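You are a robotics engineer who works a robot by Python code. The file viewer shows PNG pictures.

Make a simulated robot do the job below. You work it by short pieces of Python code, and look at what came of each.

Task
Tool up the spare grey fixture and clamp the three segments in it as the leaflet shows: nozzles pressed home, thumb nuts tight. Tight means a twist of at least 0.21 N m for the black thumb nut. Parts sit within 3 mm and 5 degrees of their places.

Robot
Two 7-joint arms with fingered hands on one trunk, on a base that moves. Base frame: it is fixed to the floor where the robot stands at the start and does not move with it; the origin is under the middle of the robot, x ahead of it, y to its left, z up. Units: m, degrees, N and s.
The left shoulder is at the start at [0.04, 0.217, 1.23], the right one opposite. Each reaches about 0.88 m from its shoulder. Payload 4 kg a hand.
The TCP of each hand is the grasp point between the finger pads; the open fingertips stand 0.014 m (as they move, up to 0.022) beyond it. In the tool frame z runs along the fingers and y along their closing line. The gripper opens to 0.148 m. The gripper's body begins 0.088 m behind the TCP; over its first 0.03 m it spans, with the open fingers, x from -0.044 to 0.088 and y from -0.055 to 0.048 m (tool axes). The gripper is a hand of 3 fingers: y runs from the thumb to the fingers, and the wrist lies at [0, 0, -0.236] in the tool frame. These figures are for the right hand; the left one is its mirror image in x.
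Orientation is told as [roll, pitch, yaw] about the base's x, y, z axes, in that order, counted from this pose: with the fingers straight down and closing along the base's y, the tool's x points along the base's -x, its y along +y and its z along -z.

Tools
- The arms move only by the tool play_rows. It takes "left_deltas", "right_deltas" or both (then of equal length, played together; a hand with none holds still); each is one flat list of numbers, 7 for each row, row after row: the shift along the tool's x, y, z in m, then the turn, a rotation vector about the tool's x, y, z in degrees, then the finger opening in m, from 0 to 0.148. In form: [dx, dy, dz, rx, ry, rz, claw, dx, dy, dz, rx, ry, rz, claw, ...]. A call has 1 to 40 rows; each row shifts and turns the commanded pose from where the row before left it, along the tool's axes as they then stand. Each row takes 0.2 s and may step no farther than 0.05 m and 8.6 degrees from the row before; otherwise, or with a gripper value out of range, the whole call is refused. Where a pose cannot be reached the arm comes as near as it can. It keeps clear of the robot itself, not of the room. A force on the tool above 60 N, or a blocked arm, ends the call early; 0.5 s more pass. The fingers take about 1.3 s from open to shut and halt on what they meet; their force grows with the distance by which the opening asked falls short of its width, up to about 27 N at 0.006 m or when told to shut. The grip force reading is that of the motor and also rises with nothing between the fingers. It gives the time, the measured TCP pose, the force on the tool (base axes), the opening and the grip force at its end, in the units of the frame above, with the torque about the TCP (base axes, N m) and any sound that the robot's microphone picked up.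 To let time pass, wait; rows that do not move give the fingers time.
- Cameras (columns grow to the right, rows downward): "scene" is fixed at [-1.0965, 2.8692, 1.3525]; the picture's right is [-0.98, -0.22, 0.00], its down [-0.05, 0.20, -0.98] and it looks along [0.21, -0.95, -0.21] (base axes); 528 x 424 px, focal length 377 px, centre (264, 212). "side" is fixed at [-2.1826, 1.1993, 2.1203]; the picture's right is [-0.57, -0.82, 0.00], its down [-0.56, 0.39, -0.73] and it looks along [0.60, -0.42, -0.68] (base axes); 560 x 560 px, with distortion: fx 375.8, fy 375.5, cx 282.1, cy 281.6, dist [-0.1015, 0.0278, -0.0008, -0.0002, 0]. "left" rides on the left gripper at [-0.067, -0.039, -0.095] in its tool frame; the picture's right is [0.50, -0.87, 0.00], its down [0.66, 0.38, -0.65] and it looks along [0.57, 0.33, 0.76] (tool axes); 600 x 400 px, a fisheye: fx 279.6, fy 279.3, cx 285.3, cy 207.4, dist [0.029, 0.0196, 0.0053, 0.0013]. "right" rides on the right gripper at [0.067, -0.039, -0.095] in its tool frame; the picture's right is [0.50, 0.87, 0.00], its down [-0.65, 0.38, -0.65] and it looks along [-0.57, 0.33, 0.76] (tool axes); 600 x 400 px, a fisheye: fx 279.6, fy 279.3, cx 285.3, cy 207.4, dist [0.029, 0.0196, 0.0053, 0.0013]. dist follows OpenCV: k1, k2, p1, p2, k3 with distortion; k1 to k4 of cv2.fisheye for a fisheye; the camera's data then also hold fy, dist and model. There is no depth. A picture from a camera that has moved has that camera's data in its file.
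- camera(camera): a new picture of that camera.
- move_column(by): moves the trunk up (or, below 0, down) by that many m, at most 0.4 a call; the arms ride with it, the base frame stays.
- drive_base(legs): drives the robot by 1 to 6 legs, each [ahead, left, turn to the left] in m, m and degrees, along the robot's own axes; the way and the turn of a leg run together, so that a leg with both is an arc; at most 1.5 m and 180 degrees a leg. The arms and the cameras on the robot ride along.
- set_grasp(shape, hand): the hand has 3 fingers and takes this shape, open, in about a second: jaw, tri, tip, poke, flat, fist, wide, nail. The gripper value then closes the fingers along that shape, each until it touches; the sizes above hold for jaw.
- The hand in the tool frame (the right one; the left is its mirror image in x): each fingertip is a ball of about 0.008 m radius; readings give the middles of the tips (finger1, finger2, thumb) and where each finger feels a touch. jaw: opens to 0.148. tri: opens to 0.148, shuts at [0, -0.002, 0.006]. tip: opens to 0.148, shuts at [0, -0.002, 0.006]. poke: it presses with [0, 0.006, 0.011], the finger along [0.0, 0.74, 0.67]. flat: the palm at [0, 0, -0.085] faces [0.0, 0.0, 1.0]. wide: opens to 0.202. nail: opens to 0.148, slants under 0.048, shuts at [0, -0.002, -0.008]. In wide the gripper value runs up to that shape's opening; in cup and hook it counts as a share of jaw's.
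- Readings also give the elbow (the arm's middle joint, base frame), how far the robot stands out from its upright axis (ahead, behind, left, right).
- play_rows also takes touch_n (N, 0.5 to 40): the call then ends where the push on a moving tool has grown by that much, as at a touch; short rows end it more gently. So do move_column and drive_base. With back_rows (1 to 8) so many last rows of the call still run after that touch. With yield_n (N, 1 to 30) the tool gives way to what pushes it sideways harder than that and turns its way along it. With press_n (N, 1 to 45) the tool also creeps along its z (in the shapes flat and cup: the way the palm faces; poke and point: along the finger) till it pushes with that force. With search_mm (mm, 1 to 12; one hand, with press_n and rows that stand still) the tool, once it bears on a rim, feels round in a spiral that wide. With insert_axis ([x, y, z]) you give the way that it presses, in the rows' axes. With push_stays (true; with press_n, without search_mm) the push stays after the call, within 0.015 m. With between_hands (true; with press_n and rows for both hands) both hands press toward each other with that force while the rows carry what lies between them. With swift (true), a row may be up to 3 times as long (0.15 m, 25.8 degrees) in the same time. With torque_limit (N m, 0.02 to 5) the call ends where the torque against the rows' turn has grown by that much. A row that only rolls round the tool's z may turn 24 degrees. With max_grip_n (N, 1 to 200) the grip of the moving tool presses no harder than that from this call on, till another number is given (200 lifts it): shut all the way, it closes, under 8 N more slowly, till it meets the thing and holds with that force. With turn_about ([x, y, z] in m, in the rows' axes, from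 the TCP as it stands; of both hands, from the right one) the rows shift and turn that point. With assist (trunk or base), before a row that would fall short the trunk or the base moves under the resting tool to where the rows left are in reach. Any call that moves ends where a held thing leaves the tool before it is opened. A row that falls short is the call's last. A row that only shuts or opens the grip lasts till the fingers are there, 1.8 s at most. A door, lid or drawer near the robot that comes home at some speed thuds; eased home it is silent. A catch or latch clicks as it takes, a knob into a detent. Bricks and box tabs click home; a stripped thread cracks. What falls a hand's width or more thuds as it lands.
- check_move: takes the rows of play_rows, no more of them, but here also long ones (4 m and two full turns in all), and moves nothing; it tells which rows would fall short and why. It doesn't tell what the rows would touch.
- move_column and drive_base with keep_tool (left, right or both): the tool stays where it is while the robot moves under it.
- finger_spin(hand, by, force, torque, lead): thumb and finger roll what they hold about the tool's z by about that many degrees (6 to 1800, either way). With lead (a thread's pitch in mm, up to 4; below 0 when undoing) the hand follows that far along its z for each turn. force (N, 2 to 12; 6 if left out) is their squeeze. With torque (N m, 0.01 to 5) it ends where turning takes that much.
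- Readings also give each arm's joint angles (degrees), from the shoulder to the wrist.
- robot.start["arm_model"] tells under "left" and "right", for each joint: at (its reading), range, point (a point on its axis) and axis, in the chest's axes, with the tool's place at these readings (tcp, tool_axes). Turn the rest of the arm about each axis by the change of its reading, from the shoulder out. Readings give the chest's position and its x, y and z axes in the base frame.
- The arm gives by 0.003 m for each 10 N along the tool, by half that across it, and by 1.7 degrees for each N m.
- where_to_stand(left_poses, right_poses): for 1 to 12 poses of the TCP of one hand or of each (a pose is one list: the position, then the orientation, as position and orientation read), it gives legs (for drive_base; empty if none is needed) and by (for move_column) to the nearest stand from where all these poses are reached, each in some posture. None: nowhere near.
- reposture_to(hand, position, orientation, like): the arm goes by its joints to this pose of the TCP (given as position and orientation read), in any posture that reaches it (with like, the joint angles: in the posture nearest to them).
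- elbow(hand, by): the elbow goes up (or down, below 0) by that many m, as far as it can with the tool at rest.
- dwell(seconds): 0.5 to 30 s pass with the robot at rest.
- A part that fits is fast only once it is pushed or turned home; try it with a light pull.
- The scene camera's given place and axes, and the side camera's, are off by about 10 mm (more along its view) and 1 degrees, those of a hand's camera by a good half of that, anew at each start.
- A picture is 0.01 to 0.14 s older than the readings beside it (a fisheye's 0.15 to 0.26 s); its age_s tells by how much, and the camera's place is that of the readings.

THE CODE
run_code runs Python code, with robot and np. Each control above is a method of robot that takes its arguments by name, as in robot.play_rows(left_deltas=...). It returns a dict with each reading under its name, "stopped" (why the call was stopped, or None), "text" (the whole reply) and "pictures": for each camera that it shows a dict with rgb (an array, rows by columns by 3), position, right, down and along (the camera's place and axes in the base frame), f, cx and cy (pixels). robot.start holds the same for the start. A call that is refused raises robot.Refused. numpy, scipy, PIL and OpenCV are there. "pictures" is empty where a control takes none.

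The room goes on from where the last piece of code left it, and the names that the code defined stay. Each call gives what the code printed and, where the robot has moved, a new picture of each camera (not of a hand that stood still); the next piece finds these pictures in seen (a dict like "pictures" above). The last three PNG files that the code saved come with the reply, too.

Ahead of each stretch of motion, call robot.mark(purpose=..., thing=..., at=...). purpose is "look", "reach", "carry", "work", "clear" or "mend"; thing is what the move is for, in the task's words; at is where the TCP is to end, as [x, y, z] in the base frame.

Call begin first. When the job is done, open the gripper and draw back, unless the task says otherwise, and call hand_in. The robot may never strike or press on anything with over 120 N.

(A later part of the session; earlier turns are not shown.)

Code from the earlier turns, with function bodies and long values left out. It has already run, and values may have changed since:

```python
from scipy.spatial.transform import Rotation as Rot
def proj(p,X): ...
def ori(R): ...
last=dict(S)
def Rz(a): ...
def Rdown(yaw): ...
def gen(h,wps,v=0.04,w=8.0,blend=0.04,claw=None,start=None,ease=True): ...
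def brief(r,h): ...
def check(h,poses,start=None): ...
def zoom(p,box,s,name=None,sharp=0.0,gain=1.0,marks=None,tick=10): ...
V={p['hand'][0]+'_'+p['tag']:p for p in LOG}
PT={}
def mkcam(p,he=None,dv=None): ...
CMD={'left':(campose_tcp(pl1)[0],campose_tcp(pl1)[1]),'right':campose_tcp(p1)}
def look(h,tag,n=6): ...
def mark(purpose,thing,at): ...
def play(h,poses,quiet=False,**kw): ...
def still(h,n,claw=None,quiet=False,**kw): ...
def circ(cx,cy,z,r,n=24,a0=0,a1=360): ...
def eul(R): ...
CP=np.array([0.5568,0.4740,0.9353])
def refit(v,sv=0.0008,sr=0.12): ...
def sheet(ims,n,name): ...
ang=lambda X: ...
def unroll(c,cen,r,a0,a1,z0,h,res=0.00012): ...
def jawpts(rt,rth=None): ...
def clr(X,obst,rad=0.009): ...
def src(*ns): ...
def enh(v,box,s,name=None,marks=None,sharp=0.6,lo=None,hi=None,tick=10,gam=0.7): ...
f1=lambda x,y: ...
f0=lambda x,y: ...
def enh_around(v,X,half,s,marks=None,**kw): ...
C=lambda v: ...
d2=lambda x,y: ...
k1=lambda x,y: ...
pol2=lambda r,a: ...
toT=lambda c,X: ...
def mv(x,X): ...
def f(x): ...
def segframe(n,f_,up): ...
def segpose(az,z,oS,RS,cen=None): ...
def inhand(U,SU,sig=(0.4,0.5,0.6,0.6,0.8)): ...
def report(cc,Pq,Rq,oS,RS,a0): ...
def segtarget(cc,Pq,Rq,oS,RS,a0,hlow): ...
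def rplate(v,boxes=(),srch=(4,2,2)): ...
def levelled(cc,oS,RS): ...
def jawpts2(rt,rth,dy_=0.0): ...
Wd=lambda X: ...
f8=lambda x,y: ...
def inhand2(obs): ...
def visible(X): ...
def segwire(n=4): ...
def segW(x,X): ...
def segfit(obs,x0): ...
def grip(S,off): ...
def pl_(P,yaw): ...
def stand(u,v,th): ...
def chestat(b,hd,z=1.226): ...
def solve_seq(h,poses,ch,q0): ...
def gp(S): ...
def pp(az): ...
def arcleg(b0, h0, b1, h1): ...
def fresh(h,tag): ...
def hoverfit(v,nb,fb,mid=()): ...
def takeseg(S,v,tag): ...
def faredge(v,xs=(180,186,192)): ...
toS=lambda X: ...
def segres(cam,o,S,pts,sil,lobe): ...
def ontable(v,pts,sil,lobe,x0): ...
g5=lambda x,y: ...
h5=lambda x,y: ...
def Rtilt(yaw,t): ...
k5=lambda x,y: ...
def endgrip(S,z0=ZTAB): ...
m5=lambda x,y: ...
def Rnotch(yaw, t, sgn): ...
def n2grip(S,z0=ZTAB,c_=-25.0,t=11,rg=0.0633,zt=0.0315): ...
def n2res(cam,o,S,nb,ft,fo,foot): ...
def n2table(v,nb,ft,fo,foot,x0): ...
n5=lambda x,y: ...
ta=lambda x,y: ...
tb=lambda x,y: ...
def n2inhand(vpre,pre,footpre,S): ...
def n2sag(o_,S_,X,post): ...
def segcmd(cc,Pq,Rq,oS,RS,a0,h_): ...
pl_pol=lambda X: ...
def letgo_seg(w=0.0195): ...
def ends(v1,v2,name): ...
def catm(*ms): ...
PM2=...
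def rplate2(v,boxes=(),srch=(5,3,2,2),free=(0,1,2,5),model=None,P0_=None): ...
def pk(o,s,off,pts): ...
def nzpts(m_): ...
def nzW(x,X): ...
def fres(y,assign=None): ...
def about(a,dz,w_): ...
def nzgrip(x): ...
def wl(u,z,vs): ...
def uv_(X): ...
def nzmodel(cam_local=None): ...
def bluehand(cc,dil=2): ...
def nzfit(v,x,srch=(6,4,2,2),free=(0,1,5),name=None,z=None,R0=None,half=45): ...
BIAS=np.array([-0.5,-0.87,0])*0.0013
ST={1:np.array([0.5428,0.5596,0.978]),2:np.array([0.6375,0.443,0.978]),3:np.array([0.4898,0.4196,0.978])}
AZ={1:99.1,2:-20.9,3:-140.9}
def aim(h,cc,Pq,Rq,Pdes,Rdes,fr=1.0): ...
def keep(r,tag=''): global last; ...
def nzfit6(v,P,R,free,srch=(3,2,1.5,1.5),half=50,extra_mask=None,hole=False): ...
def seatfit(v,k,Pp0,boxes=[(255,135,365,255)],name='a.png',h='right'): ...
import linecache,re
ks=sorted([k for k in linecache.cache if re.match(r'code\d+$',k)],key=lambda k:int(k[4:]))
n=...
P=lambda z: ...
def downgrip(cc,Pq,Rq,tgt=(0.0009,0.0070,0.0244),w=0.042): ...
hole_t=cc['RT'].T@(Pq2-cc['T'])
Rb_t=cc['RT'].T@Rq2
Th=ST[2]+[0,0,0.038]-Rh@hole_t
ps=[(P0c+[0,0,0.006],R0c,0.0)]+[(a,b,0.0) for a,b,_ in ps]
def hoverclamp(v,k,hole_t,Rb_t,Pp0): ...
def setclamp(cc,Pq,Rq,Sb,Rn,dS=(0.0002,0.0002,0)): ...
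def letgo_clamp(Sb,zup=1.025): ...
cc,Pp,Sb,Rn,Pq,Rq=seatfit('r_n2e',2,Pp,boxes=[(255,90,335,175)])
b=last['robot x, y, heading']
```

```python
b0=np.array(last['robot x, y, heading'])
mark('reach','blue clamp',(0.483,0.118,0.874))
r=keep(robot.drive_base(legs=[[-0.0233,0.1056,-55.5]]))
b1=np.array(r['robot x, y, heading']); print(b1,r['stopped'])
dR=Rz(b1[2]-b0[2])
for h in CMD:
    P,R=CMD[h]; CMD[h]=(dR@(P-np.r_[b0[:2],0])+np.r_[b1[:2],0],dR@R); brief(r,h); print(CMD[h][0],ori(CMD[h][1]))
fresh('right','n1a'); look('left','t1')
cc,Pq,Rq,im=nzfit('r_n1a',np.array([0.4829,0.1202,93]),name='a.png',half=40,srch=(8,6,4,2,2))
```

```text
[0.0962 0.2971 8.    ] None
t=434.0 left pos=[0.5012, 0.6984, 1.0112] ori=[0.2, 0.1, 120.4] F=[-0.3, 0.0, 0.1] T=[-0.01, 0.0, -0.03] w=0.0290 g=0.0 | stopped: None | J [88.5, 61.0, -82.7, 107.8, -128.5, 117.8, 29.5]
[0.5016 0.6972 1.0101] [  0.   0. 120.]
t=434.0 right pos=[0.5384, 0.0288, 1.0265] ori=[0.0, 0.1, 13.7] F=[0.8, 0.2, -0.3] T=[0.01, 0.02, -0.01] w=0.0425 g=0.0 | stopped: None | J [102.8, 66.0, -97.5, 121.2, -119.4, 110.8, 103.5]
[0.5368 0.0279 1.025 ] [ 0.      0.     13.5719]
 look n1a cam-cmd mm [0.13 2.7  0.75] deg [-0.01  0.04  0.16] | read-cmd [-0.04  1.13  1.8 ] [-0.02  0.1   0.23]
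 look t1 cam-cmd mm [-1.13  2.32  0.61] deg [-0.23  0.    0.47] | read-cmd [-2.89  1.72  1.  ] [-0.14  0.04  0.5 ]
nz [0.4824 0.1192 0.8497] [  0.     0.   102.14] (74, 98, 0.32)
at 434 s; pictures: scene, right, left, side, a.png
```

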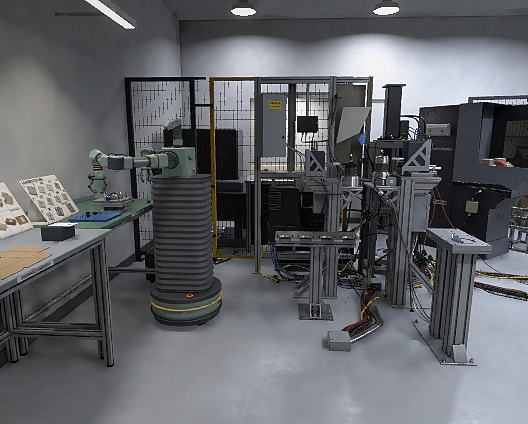

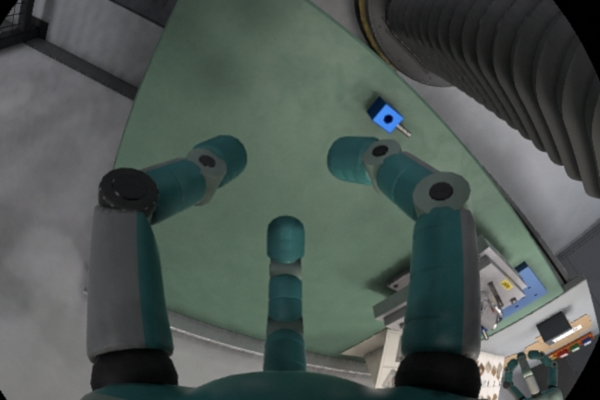

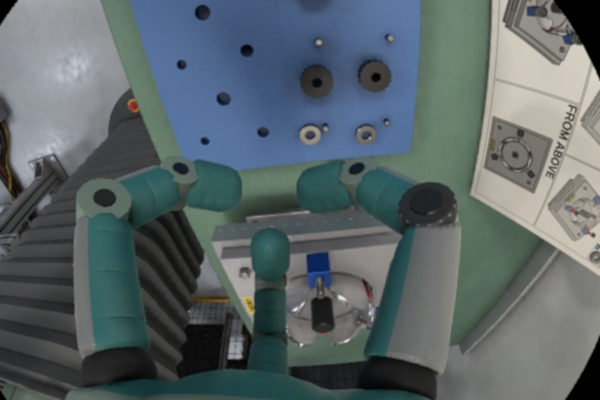

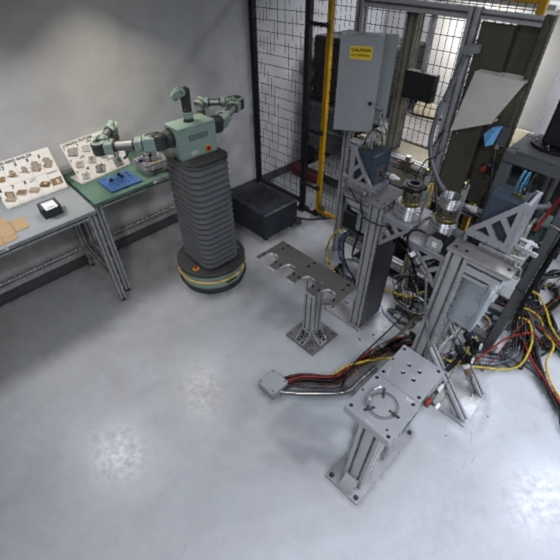

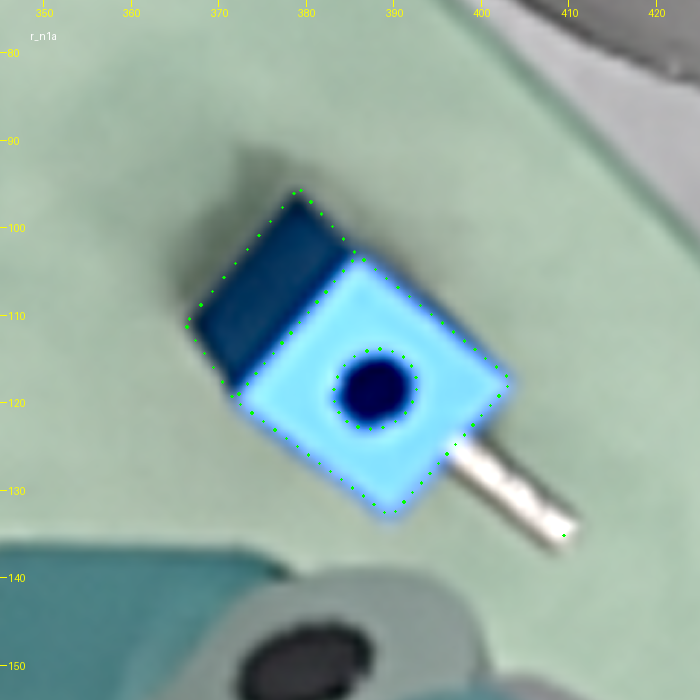

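```python
cc1,Pq1,Rq1=cc,Pq,Rq
T,R=CMD['right']; Rt=Rdown(eul(Rq)[2]-90); Tn=Pq-Rt@np.array([0.0009,0.007,0.0244]); Gc=T+Tn-cc['T']
for yaw3 in(-51,309):
    Rh=Rdown(yaw3); Th=ST[3]+[0,0,0.038]-Rh@np.array([0.0007,0.0094,0.0249])
    wps=[(Gc+[0,0,0.04],Rt),(Gc,Rt),(Gc+[0,0,0.05],Rt)]+[((Gc+[0,0,0.16])*(1-s)+Th*s,Rdown(12+(yaw3-12)*s)) for s in(0.25,0.5,0.75,1.0)]+[(Th-[0,0,0.08],Rh)]
    print(yaw3); _c=check('right',[(a,b,0.042) for a,b in wps],start=CMD['right'])
print([(j['at'],j['range']) for j in robot.start['arm_model']['right']['joints']] if 'joints' in robot.start['arm_model']['right'] else robot.start['arm_model']['right'].keys())
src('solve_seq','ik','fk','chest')
```

```text
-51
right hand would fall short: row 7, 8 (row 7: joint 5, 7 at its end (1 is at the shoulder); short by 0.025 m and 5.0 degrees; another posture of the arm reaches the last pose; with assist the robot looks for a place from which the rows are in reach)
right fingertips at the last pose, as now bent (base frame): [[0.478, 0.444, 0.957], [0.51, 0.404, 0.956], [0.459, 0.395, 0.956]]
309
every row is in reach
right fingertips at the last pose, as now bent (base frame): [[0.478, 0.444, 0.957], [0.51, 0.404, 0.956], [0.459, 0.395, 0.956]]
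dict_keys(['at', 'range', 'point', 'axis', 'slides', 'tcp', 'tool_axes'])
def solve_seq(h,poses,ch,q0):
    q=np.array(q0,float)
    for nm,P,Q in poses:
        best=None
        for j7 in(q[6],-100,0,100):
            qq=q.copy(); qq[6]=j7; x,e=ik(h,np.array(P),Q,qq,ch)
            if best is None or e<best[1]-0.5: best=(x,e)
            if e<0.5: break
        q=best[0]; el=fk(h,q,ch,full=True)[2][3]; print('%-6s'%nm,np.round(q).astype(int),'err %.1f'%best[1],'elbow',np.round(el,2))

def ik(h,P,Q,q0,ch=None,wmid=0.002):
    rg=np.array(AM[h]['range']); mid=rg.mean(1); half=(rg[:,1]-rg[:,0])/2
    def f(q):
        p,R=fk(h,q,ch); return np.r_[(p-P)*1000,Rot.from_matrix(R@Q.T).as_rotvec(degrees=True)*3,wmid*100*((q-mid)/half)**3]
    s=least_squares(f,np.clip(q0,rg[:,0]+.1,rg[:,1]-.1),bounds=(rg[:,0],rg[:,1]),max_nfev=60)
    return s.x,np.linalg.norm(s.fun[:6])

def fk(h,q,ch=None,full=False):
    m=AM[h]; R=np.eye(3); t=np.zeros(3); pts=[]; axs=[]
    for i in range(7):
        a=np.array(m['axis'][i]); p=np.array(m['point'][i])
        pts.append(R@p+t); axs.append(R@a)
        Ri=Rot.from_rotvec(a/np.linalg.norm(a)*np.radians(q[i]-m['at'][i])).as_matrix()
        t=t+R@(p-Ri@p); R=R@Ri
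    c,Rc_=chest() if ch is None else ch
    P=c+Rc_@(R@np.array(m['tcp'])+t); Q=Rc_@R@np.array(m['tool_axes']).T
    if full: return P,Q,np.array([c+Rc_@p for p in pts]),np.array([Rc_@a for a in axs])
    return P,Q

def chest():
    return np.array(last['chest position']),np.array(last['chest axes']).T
at 434 s; pictures: scene, side
```

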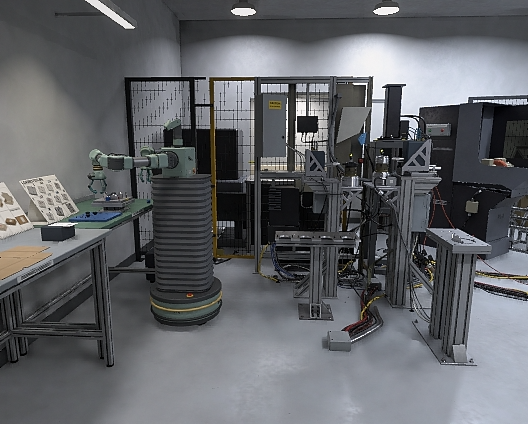

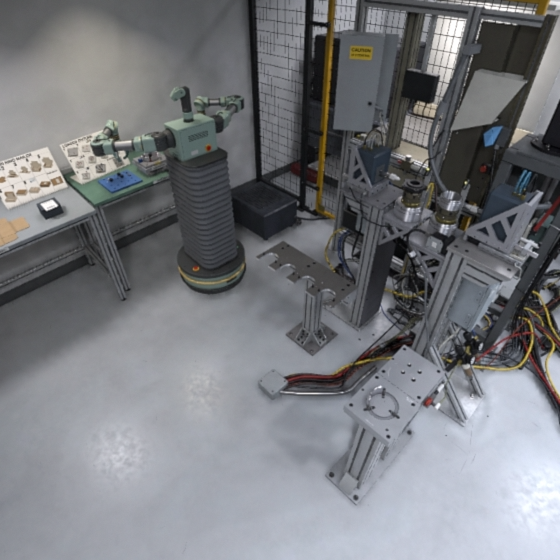

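```python
yg=eul(Rq1)[2]+30; Rt=Rdown(yg); tgt1=np.array([-0.00445,-0.0018,0.0244])
Tn=Pq1+R@BIAS-Rt@(tgt1+BIAS); Gc=T+Tn-cc1['T']; Gh=Gc+[0,0,0.032]
ps=gen('right',[(np.r_[T[:2]*0.25+Gh[:2]*0.75,0.975],Rdown(ori(R)[2]*0.35+yg*0.65)),(Gh,Rt)],v=0.04,w=8.4,blend=0.06,start=CMD['right'])
ps=[(a,b,0.042) for a,b,_ in ps]
Rh=Rdown(AZ[3]+180+30); Th=ST[3]+[0,0,0.038]-Rh@tgt1
_c=check('right',ps+[(Gc,Rt,0.042),(Gc+[0,0,0.1],Rt,0.042),(Th,Rh,0.042),(Th-[0,0,0.08],Rh,0.042)],start=CMD['right'])
if 'every row is in reach' in _c['text']:
    mark('reach','blue clamp',Tn)
    r=play('right',ps)
    fresh('right','n1b')
    cc,Pq,Rq,im=nzfit('r_n1b',np.r_[Pq1[:2],eul(Rq1)[2]],name='a.png',half=50,srch=(8,5,3,2,2))
    print('in tool',np.round(cc['RT'].T@(Pq-cc['T'])*1000,1),eul(cc['RT'].T@Rq))
```

```text
every row is in reach
right fingertips at the last pose, as now bent (base frame): [[0.464, 0.398, 0.956], [0.482, 0.446, 0.955], [0.515, 0.406, 0.955]]
t=438.3 right pos=[0.485, 0.1124, 0.9054] ori=[0.4, 0.0, 132.1] F=[-0.1, 0.4, -0.8] T=[0.0, 0.0, 0.02] w=0.0425 g=0.0 | stopped: None | J [94.9, 53.3, -113.2, 131.9, -126.7, 88.1, 19.6] 
   right joints allow a turn about the tool's z of: [190.0, -200.0]
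 look n1b cam-cmd mm [1.29 1.34 0.32] deg [-0.27  0.39 -0.11] | read-cmd [0.67 0.93 0.33] [-0.27  0.3  -0.14]
nz [0.482  0.1163 0.8497] [  0.     0.   101.56] (84, 112, 0.26)
in tool [-5.2 -1.  55.9] [ 179.61    0.2  -149.55]
at 439 s; pictures: scene, right, side, a.png
```

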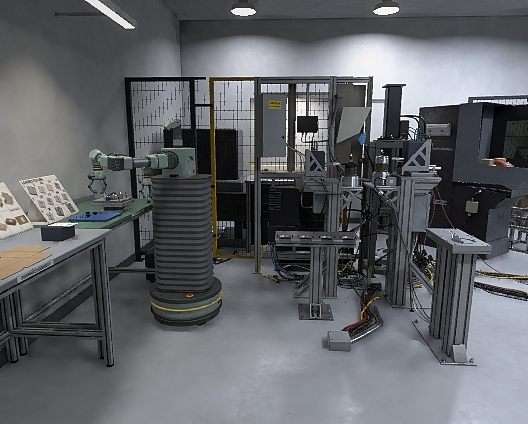

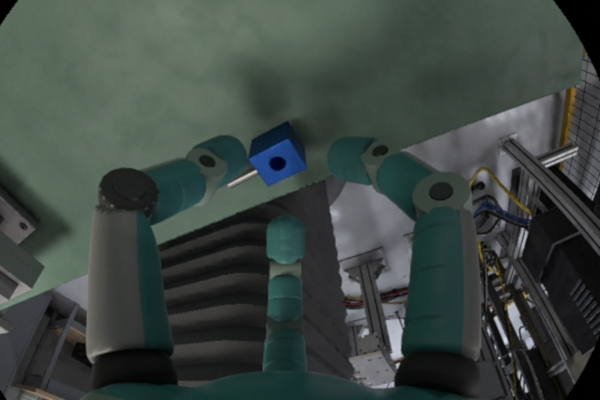

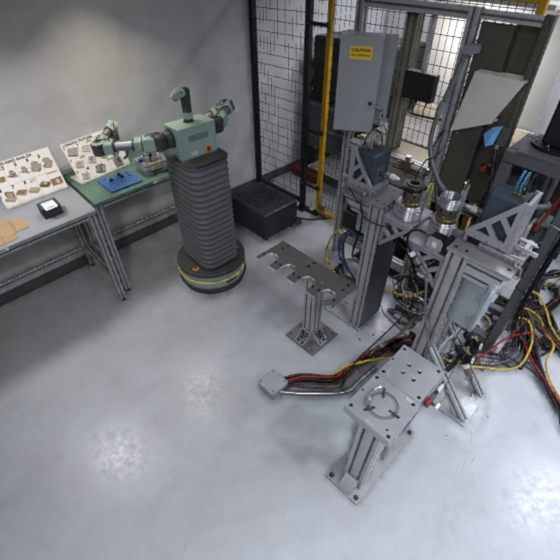

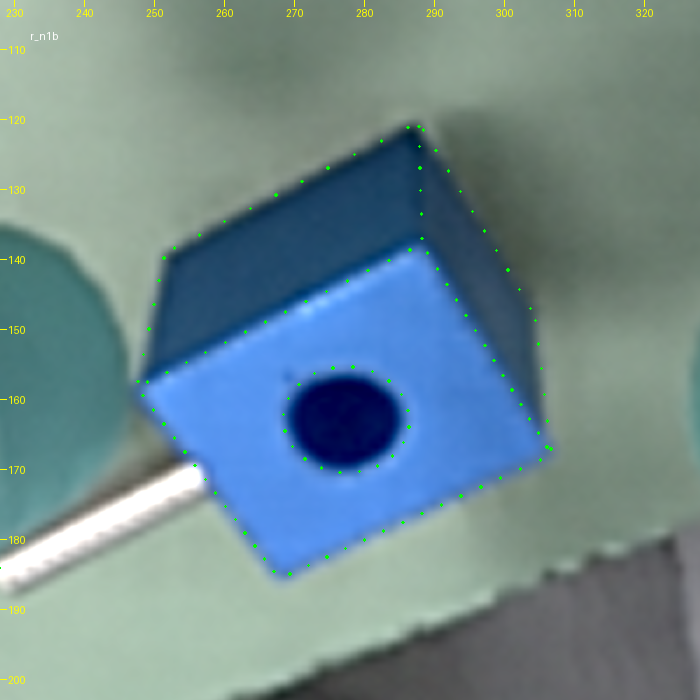

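```python
T,R=CMD['right']; Rt=Rdown(eul(Rq)[2]+30)
Tn=Pq-Rt@np.array([-0.0038,-0.0014,0.0244]); Gc=T+Tn-cc['T']; Rc_=Rt@cc['RT'].T@R
ps=gen('right',[(Gc+[0,0,0.018],Rc_),(Gc,Rc_)],v=0.009,blend=0.008,start=CMD['right'])
mark('reach','blue clamp',Tn)
r=play('right',[(a,b,0.042) for a,b,_ in ps])
assert abs(r['right_wrist_force'][2])<3
r=still('right',1,claw=0.0,max_grip_n=11); print(r['right_fingertips'])
fresh('right','n1c')
cc,Pq,Rq,q,im=nzfit6('r_n1c',Pq,Rq,(0,1,5),srch=(6,4,2,1.5),hole=True)
cc,Pq2,Rq2,q,im=nzfit6('r_n1c',Pq,Rq,(0,1,3,4,5),hole=True); im.save('a.png')
hole_t=cc['RT'].T@(Pq2-cc['T']); Rb_t=cc['RT'].T@Rq2
print('in tool',np.round(hole_t*1000,1),eul(Rb_t),q)
```

```text
t=440.3 right pos=[0.4828, 0.1139, 0.8756] ori=[-0.2, -0.1, 132.1] F=[0.4, 0.0, 0.4] T=[0.03, 0.0, 0.01] w=0.0425 g=0.0 | stopped: None | J [90.0, 52.8, -114.9, 130.5, -131.5, 84.2, 22.4] 
   right joints allow a turn about the tool's z of: [180.0, -210.0]
t=441.7 right pos=[0.4829, 0.1139, 0.8759] ori=[-0.2, -0.1, 132.0] F=[-0.5, 0.3, -0.1] T=[-0.01, -0.04, 0.02] w=0.0205 g=7.8 | stopped: None | J [90.0, 52.8, -114.9, 130.6, -131.5, 84.2, 22.4] 
   right_mean force: [0.19, 0.17, 0.17] 
   right_touch: [[0.0065, 0.003, 0.0057], [-0.0159, 0.0053, 0.0061], [-0.0033, -0.0137, 0.005]] 
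   right joints allow a turn about the tool's z of: [180.0, -210.0]
[[0.0109, 0.0074, 0.0056], [-0.0193, 0.0112, 0.0058], [-0.0001, -0.019, 0.0065]]
 look n1c cam-cmd mm [2.24 0.57 0.37] deg [0.1  0.21 0.38] | read-cmd [-0.04  2.15  1.89] [-0.06  0.26  0.31]
in tool [-5.2  0.  24.9] [-179.7    -2.96 -150.  ] (111, 196, 0.41)
at 442 s; pictures: scene, right, side, a.png
```

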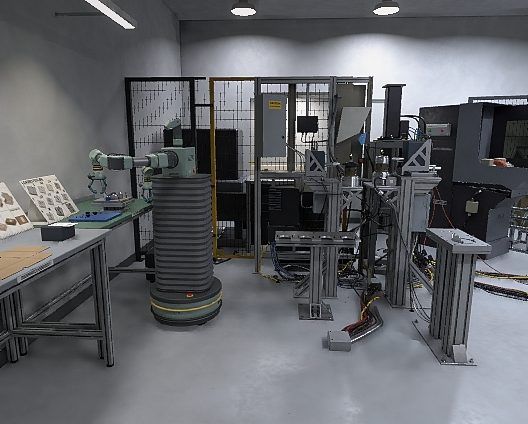

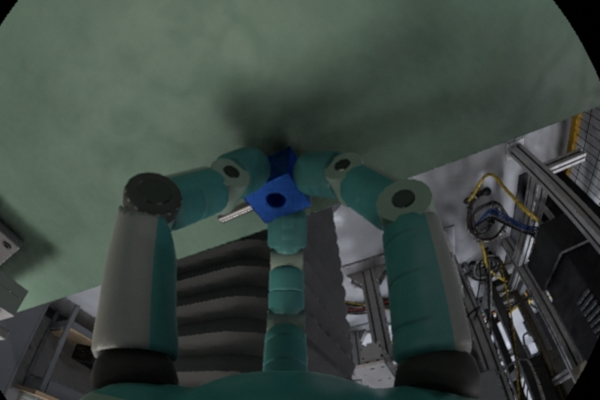

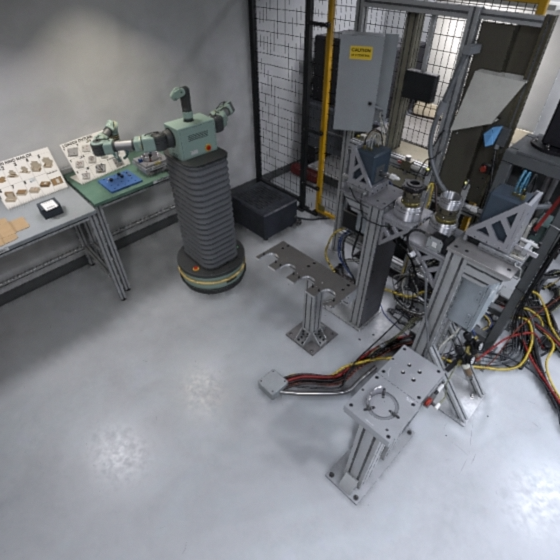

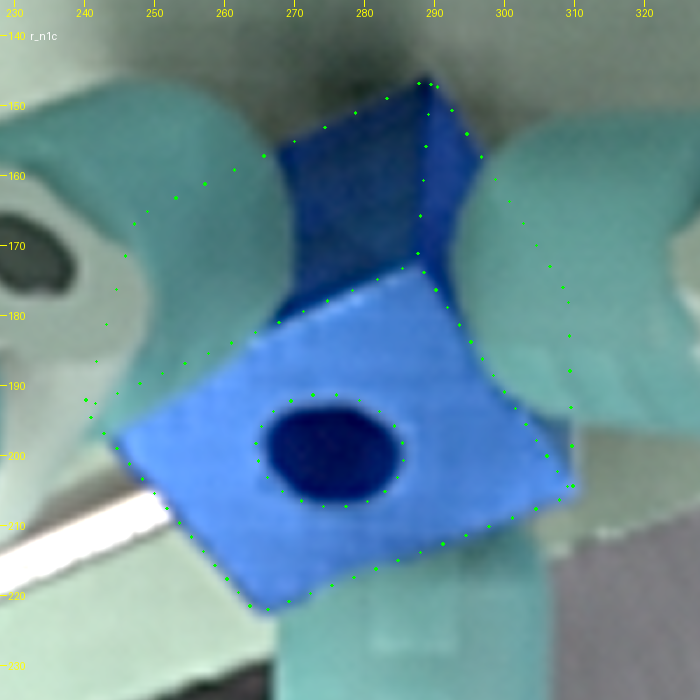

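```python
Rh=Rdown(AZ[3]+180+30); Th=ST[3]+[0,0,0.038]-Rh@hole_t-[0.001,0.001,0.001]
P0c,R0c=CMD['right']
ps=gen('right',[(P0c+[0,0,0.06],Rdown(125)),(np.array([0.487,0.26,1.035]),Rdown(95)),(Th,Rh)],v=0.035,w=8.0,blend=[0.045,0.08],start=CMD['right'])
ps=[(P0c+[0,0,0.006],R0c,0.0)]+[(a,b,0.0) for a,b,_ in ps]
for p in ps: print(np.round(p[0],4),np.round(ori(p[1]),1))
mark('carry','blue clamp',Th-[0,0,0.08])
r=play('right',ps)
fresh('right','n1d')
def hoverclamp(v,k,hole_t,Rb_t,Pp0,box=(215,135,320,235)):
    c5=mkcam(V[v])
    cc,Pq,Rq,q,im=nzfit6(v,c5['T']+c5['RT']@hole_t,c5['RT']@Rb_t,(0,1,3,4,5),hole=True)
    print('in tool',np.round(cc['RT'].T@(Pq-cc['T'])*1000,1),eul(cc['RT'].T@Rq),q)
    c_,Pp,Rp=rplate2(v,boxes=[box],P0_=Pp0,srch=(6,4,3,2,2))
    a={1:90,2:330,3:210}[k]; Sb=Pp+Rp@np.r_[pol2(0.0867,a),0]; Rn=Rp@Rz(a+180)
    print('block-stud',np.round(Rn.T@(Pq-Sb)*1000,1),eul(Rn.T@Rq))
    im2,o=enh_around(v,Sb+[0,0,0.025],30,700/60,marks=np.r_[circ(*Sb,0.0045,16)[0],circ(*(Sb+[0,0,0.0427]),0.003,12)[0]])
    sheet([im,im2],2,'a.png')
    zoom(V[v],(0,0,500,330),2.4,'b.png',0.5,1.3,marks=proj(c_,PM2[0]@Rp.T+Pp))
    return cc,Pq,Rq,Pp,Sb,Rn
cc,Pq,Rq,Pp,Sb,Rn=hoverclamp('r_n1d',3,hole_t,Rb_t,CP)
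```

```text
[0.4829 0.1119 0.8799] [ -0.4   0.  131.7]
[0.4829 0.1119 0.8913] [ -0.3   0.  129.7]
[0.4831 0.1169 0.9254] [ -0.1   0.  125.9]
[0.4837 0.1392 0.9519] [  0.    0.  119.6]
[0.4845 0.1677 0.972 ] [  0.    0.  113.7]
[0.4853 0.1965 0.9916] [  0.    0.  107.9]
[0.486  0.2265 1.0092] [  0.    0.  101.9]
[0.4865 0.2586 1.0229] [ 0.   0.  95.8]
[0.4868 0.2921 1.0322] [ 0.   0.  89.7]
[0.487  0.3267 1.0369] [ 0.   0.  83.8]
[0.487  0.3615 1.0382] [ 0.   0.  77.9]
[0.487  0.3964 1.0393] [ 0.  0. 72.]
[0.487  0.4138 1.0399] [ 0.   0.  69.1]
t=446.1 right pos=[0.4883, 0.415, 1.0418] ori=[0.2, 0.1, 69.2] F=[-1.0, 0.2, -1.0] T=[-0.02, -0.03, 0.01] w=0.0207 g=7.5 | stopped: None | J [99.2, 5.5, -90.2, 101.8, -115.3, 107.7, 90.8] 
   right_touch: [[0.0063, 0.0024, 0.0047], [-0.0152, 0.0054, 0.0057], [-0.003, -0.0125, 0.0046]] 
   right joints allow a turn about the tool's z of: [110.0, -260.0]
 look n1d cam-cmd mm [2.58 0.48 0.67] deg [-0.01  0.27  0.12] | read-cmd [1.31 1.32 1.83] [-0.02  0.22  0.1 ]
in tool [-5.5 -0.8 24.9] [ 179.11   -1.12 -148.08] (115, 205, 0.5)
plate [-1.1  0.1 -0.1] [0.   0.   9.04] (68, 101, 0.3)
block-stud [ 1.6 -1.8 80.5] [-0.76  1.33 -1.74]
at 447 s; pictures: scene, right, side, a.png, b.png
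```

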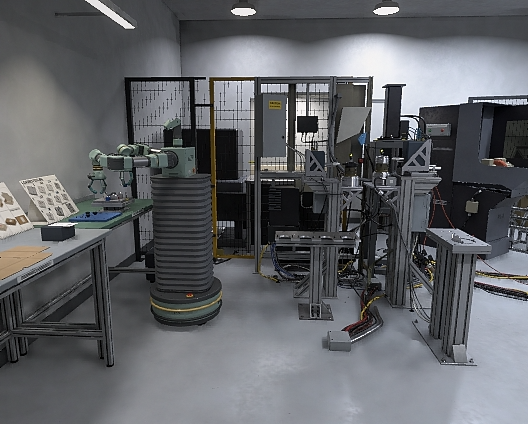

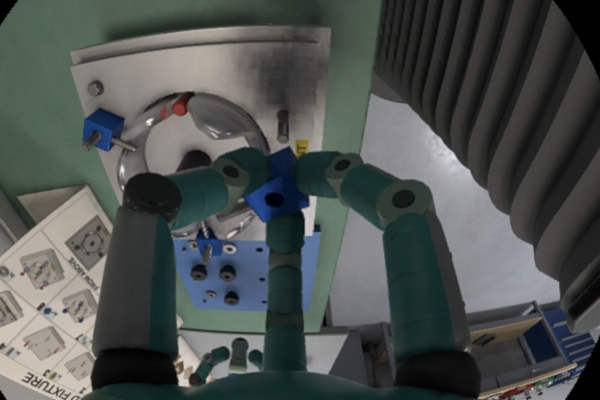

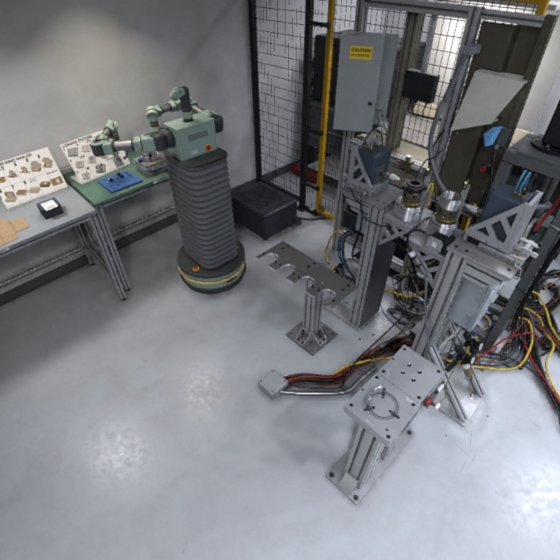

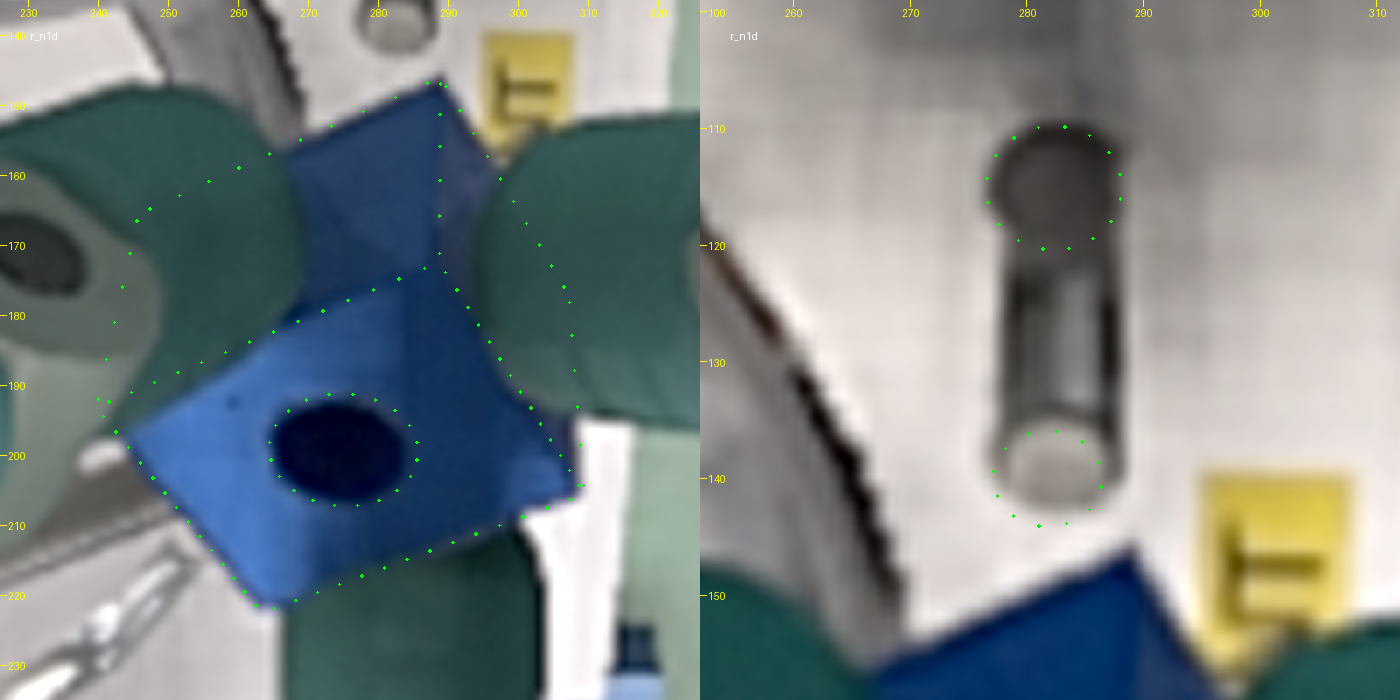

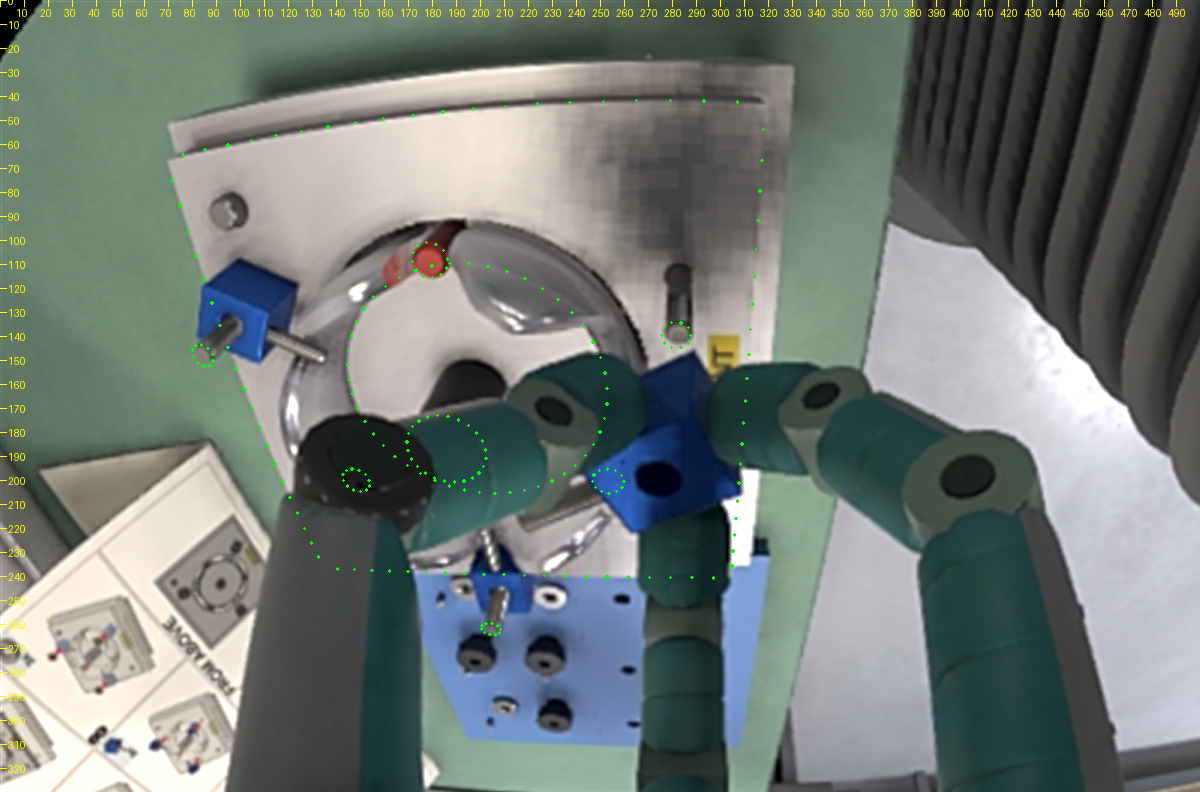

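```python
Rq_=Rq@Rot.from_euler('y',0.9,degrees=True).as_matrix()
r=setclamp(cc,Pq,Rq_,Sb,Rn@Rz(0.8),dS=(-0.0002,0.0001,0))
fresh('right','n1e'); print(last['right_mean force'])
cc,Pp,Sb,Rn,Pq,Rq=seatfit('r_n1e',3,Pp,boxes=[(215,135,320,255)])
```

```text
t=450.7 right pos=[0.486, 0.4137, 0.9609] ori=[-0.2, -1.8, 71.3] F=[-0.3, 0.6, -0.6] T=[-0.04, 0.02, 0.0] w=0.0210 g=9.0 | stopped: stopped in row 10 (right hand): the force on the tool changed by as much as was asked; the commanded pose now lies on the row's line, as far along as the tool got | J [90.8, 6.1, -95.2, 105.0, -123.1, 100.6, 94.8] 
   right_touch: [[0.0055, 0.0027, 0.0052], [-0.0151, 0.0051, 0.005], [-0.0025, -0.0125, 0.0052]] 
   right joints allow a turn about the tool's z of: [100.0, -270.0] 
   stopped in row 10 (right hand): the force on the tool changed by as much as was asked; the commanded pose now lies on the row's line, as far along as the tool got
sunk 0.047699999999999965
 look n1e cam-cmd mm [ 0.66 -0.06  1.38] deg [-0.1   0.17  0.04] | read-cmd [1.68 0.43 1.44] [-0.06  0.28  0.04]
[0.67, -0.18, 0.49]
plate [-1.3 -0.1 -0.7] [0.   0.   8.94] (72, 105, 0.39)
 on plate [-0.2  0.5  0. ] [0.   0.   0.54] (95, 139, 0.38)
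 free [-0.4 -0.2  1.3] [-0.46 -1.03  0.83] (111, 136, 0.22) in tool [-6.1 -0.5 25.8]
at 451 s; pictures: scene, right, side, a.png
```

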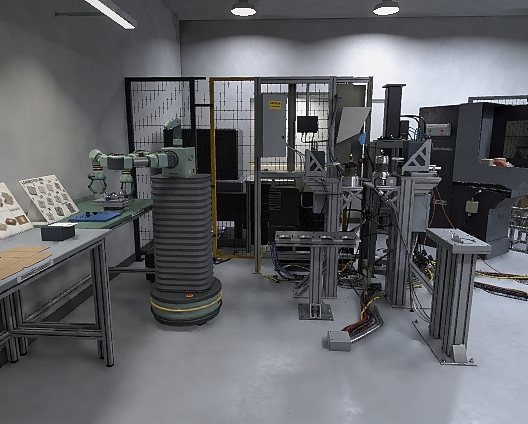

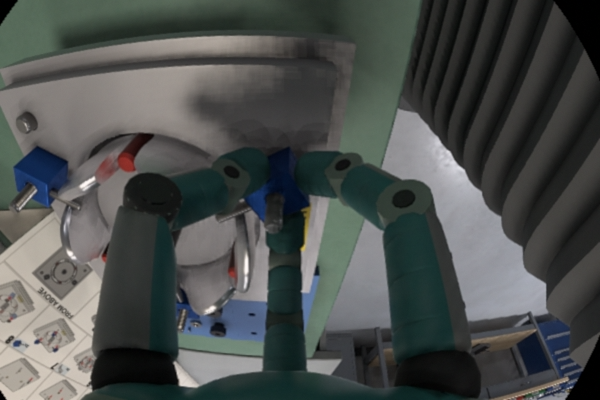

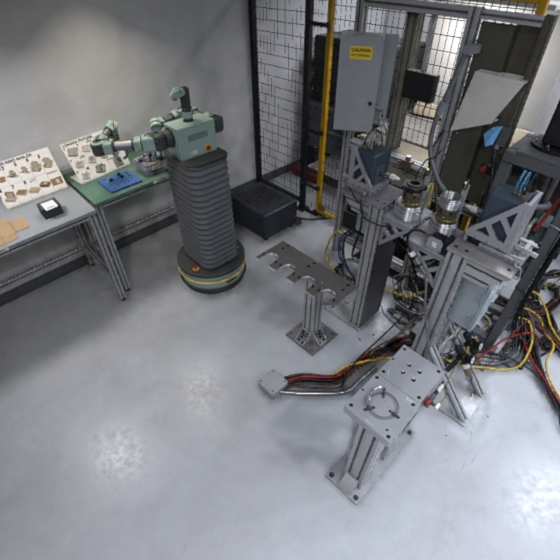

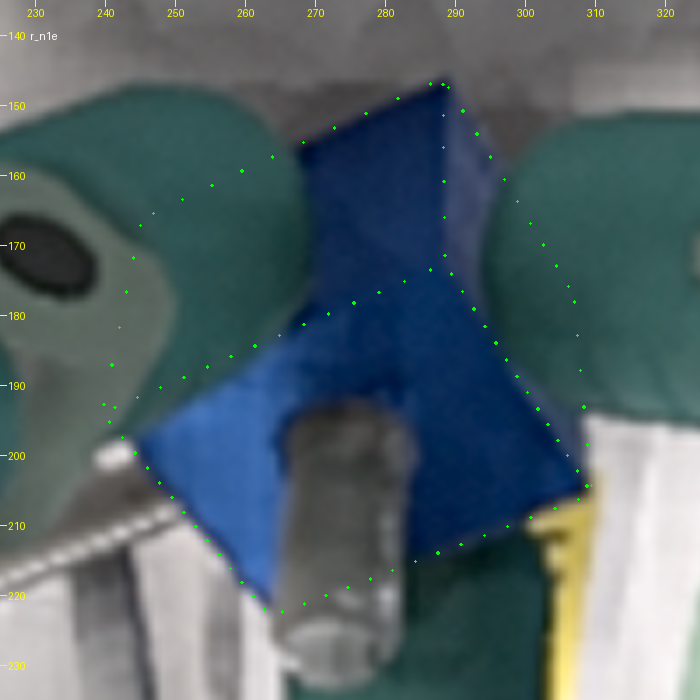

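```python
T,R=CMD['right']; Rv=Rdown(ori(R)[2]); fw=Rn@np.array([0.003,0,0]); Pk=np.array([0.52,0.17,1.02])
mark('clear','blue clamp',Pk)
ps=[(T+[0,0,0.001],R,0.034),(T+[0,0,0.002],R,0.034),(T+fw*0.3+[0,0,0.010],R,0.034)]
p2=gen('right',[(T+fw+[0,0,0.068],Rv),(Pk,Rdown(48))],v=0.035,blend=0.028,start=ps[-1][:2])
ps+=[(a,b,0.034 if i<2 else min(0.034+0.012*(i-1),0.09)) for i,(a,b,_) in enumerate(p2)]
r=play('right',ps)
fresh('right','park2')
look('left','t2')
enh('l_t2',(280,20,420,160),8,'a.png');
enh('r_park2',(250,150,500,350),5,'b.png');
print({k:np.round(v,4) for k,v in PT.items() if k[:2] in('wa','nu','pg')})
```

```text
t=455.0 right pos=[0.5209, 0.1705, 1.0242] ori=[0.0, 0.0, 48.2] F=[-0.3, -0.7, -0.6] T=[0.04, 0.0, -0.01] w=0.0901 g=0.0 | stopped: None | J [98.6, 45.0, -93.3, 124.4, -118.2, 107.9, 94.6] 
   right joints allow a turn about the tool's z of: [110.0, -270.0]
 look park2 cam-cmd mm [1.89 1.18 2.2 ] deg [0.01 0.06 0.27] | read-cmd [1.2 0.7 4.1] [0.  0.  0.2]
 look t2 cam-cmd mm [-0.96  1.44  0.98] deg [-0.28  0.01  0.45] | read-cmd [-2.39  2.42  1.6 ] [-0.14  0.04  0.5 ]
{'wa1': array([0.531 , 0.6651, 0.8706]), 'wa3': array([0.5655, 0.8112, 0.8704]), 'nu1': array([0.5322, 0.7204, 0.884 ]), 'nu2': array([0.5808, 0.7294, 0.8841]), 'nu3': array([0.524 , 0.8026, 0.884 ]), 'wa2': array([0.5858, 0.668 , 0.8704]), 'pg1': array([0.5446, 0.674 , 0.8737]), 'pg2': array([0.6037, 0.6836, 0.8738]), 'pg3': array([0.5788, 0.8407, 0.8741]), 'pg4': array([0.5323, 0.7527, 0.8741]), 'pg5': array([0.5911, 0.762 , 0.874 ]), 'pg6': array([0.5195, 0.8321, 0.8735])}
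at 456 s; pictures: scene, right, side, a.png, b.png
```

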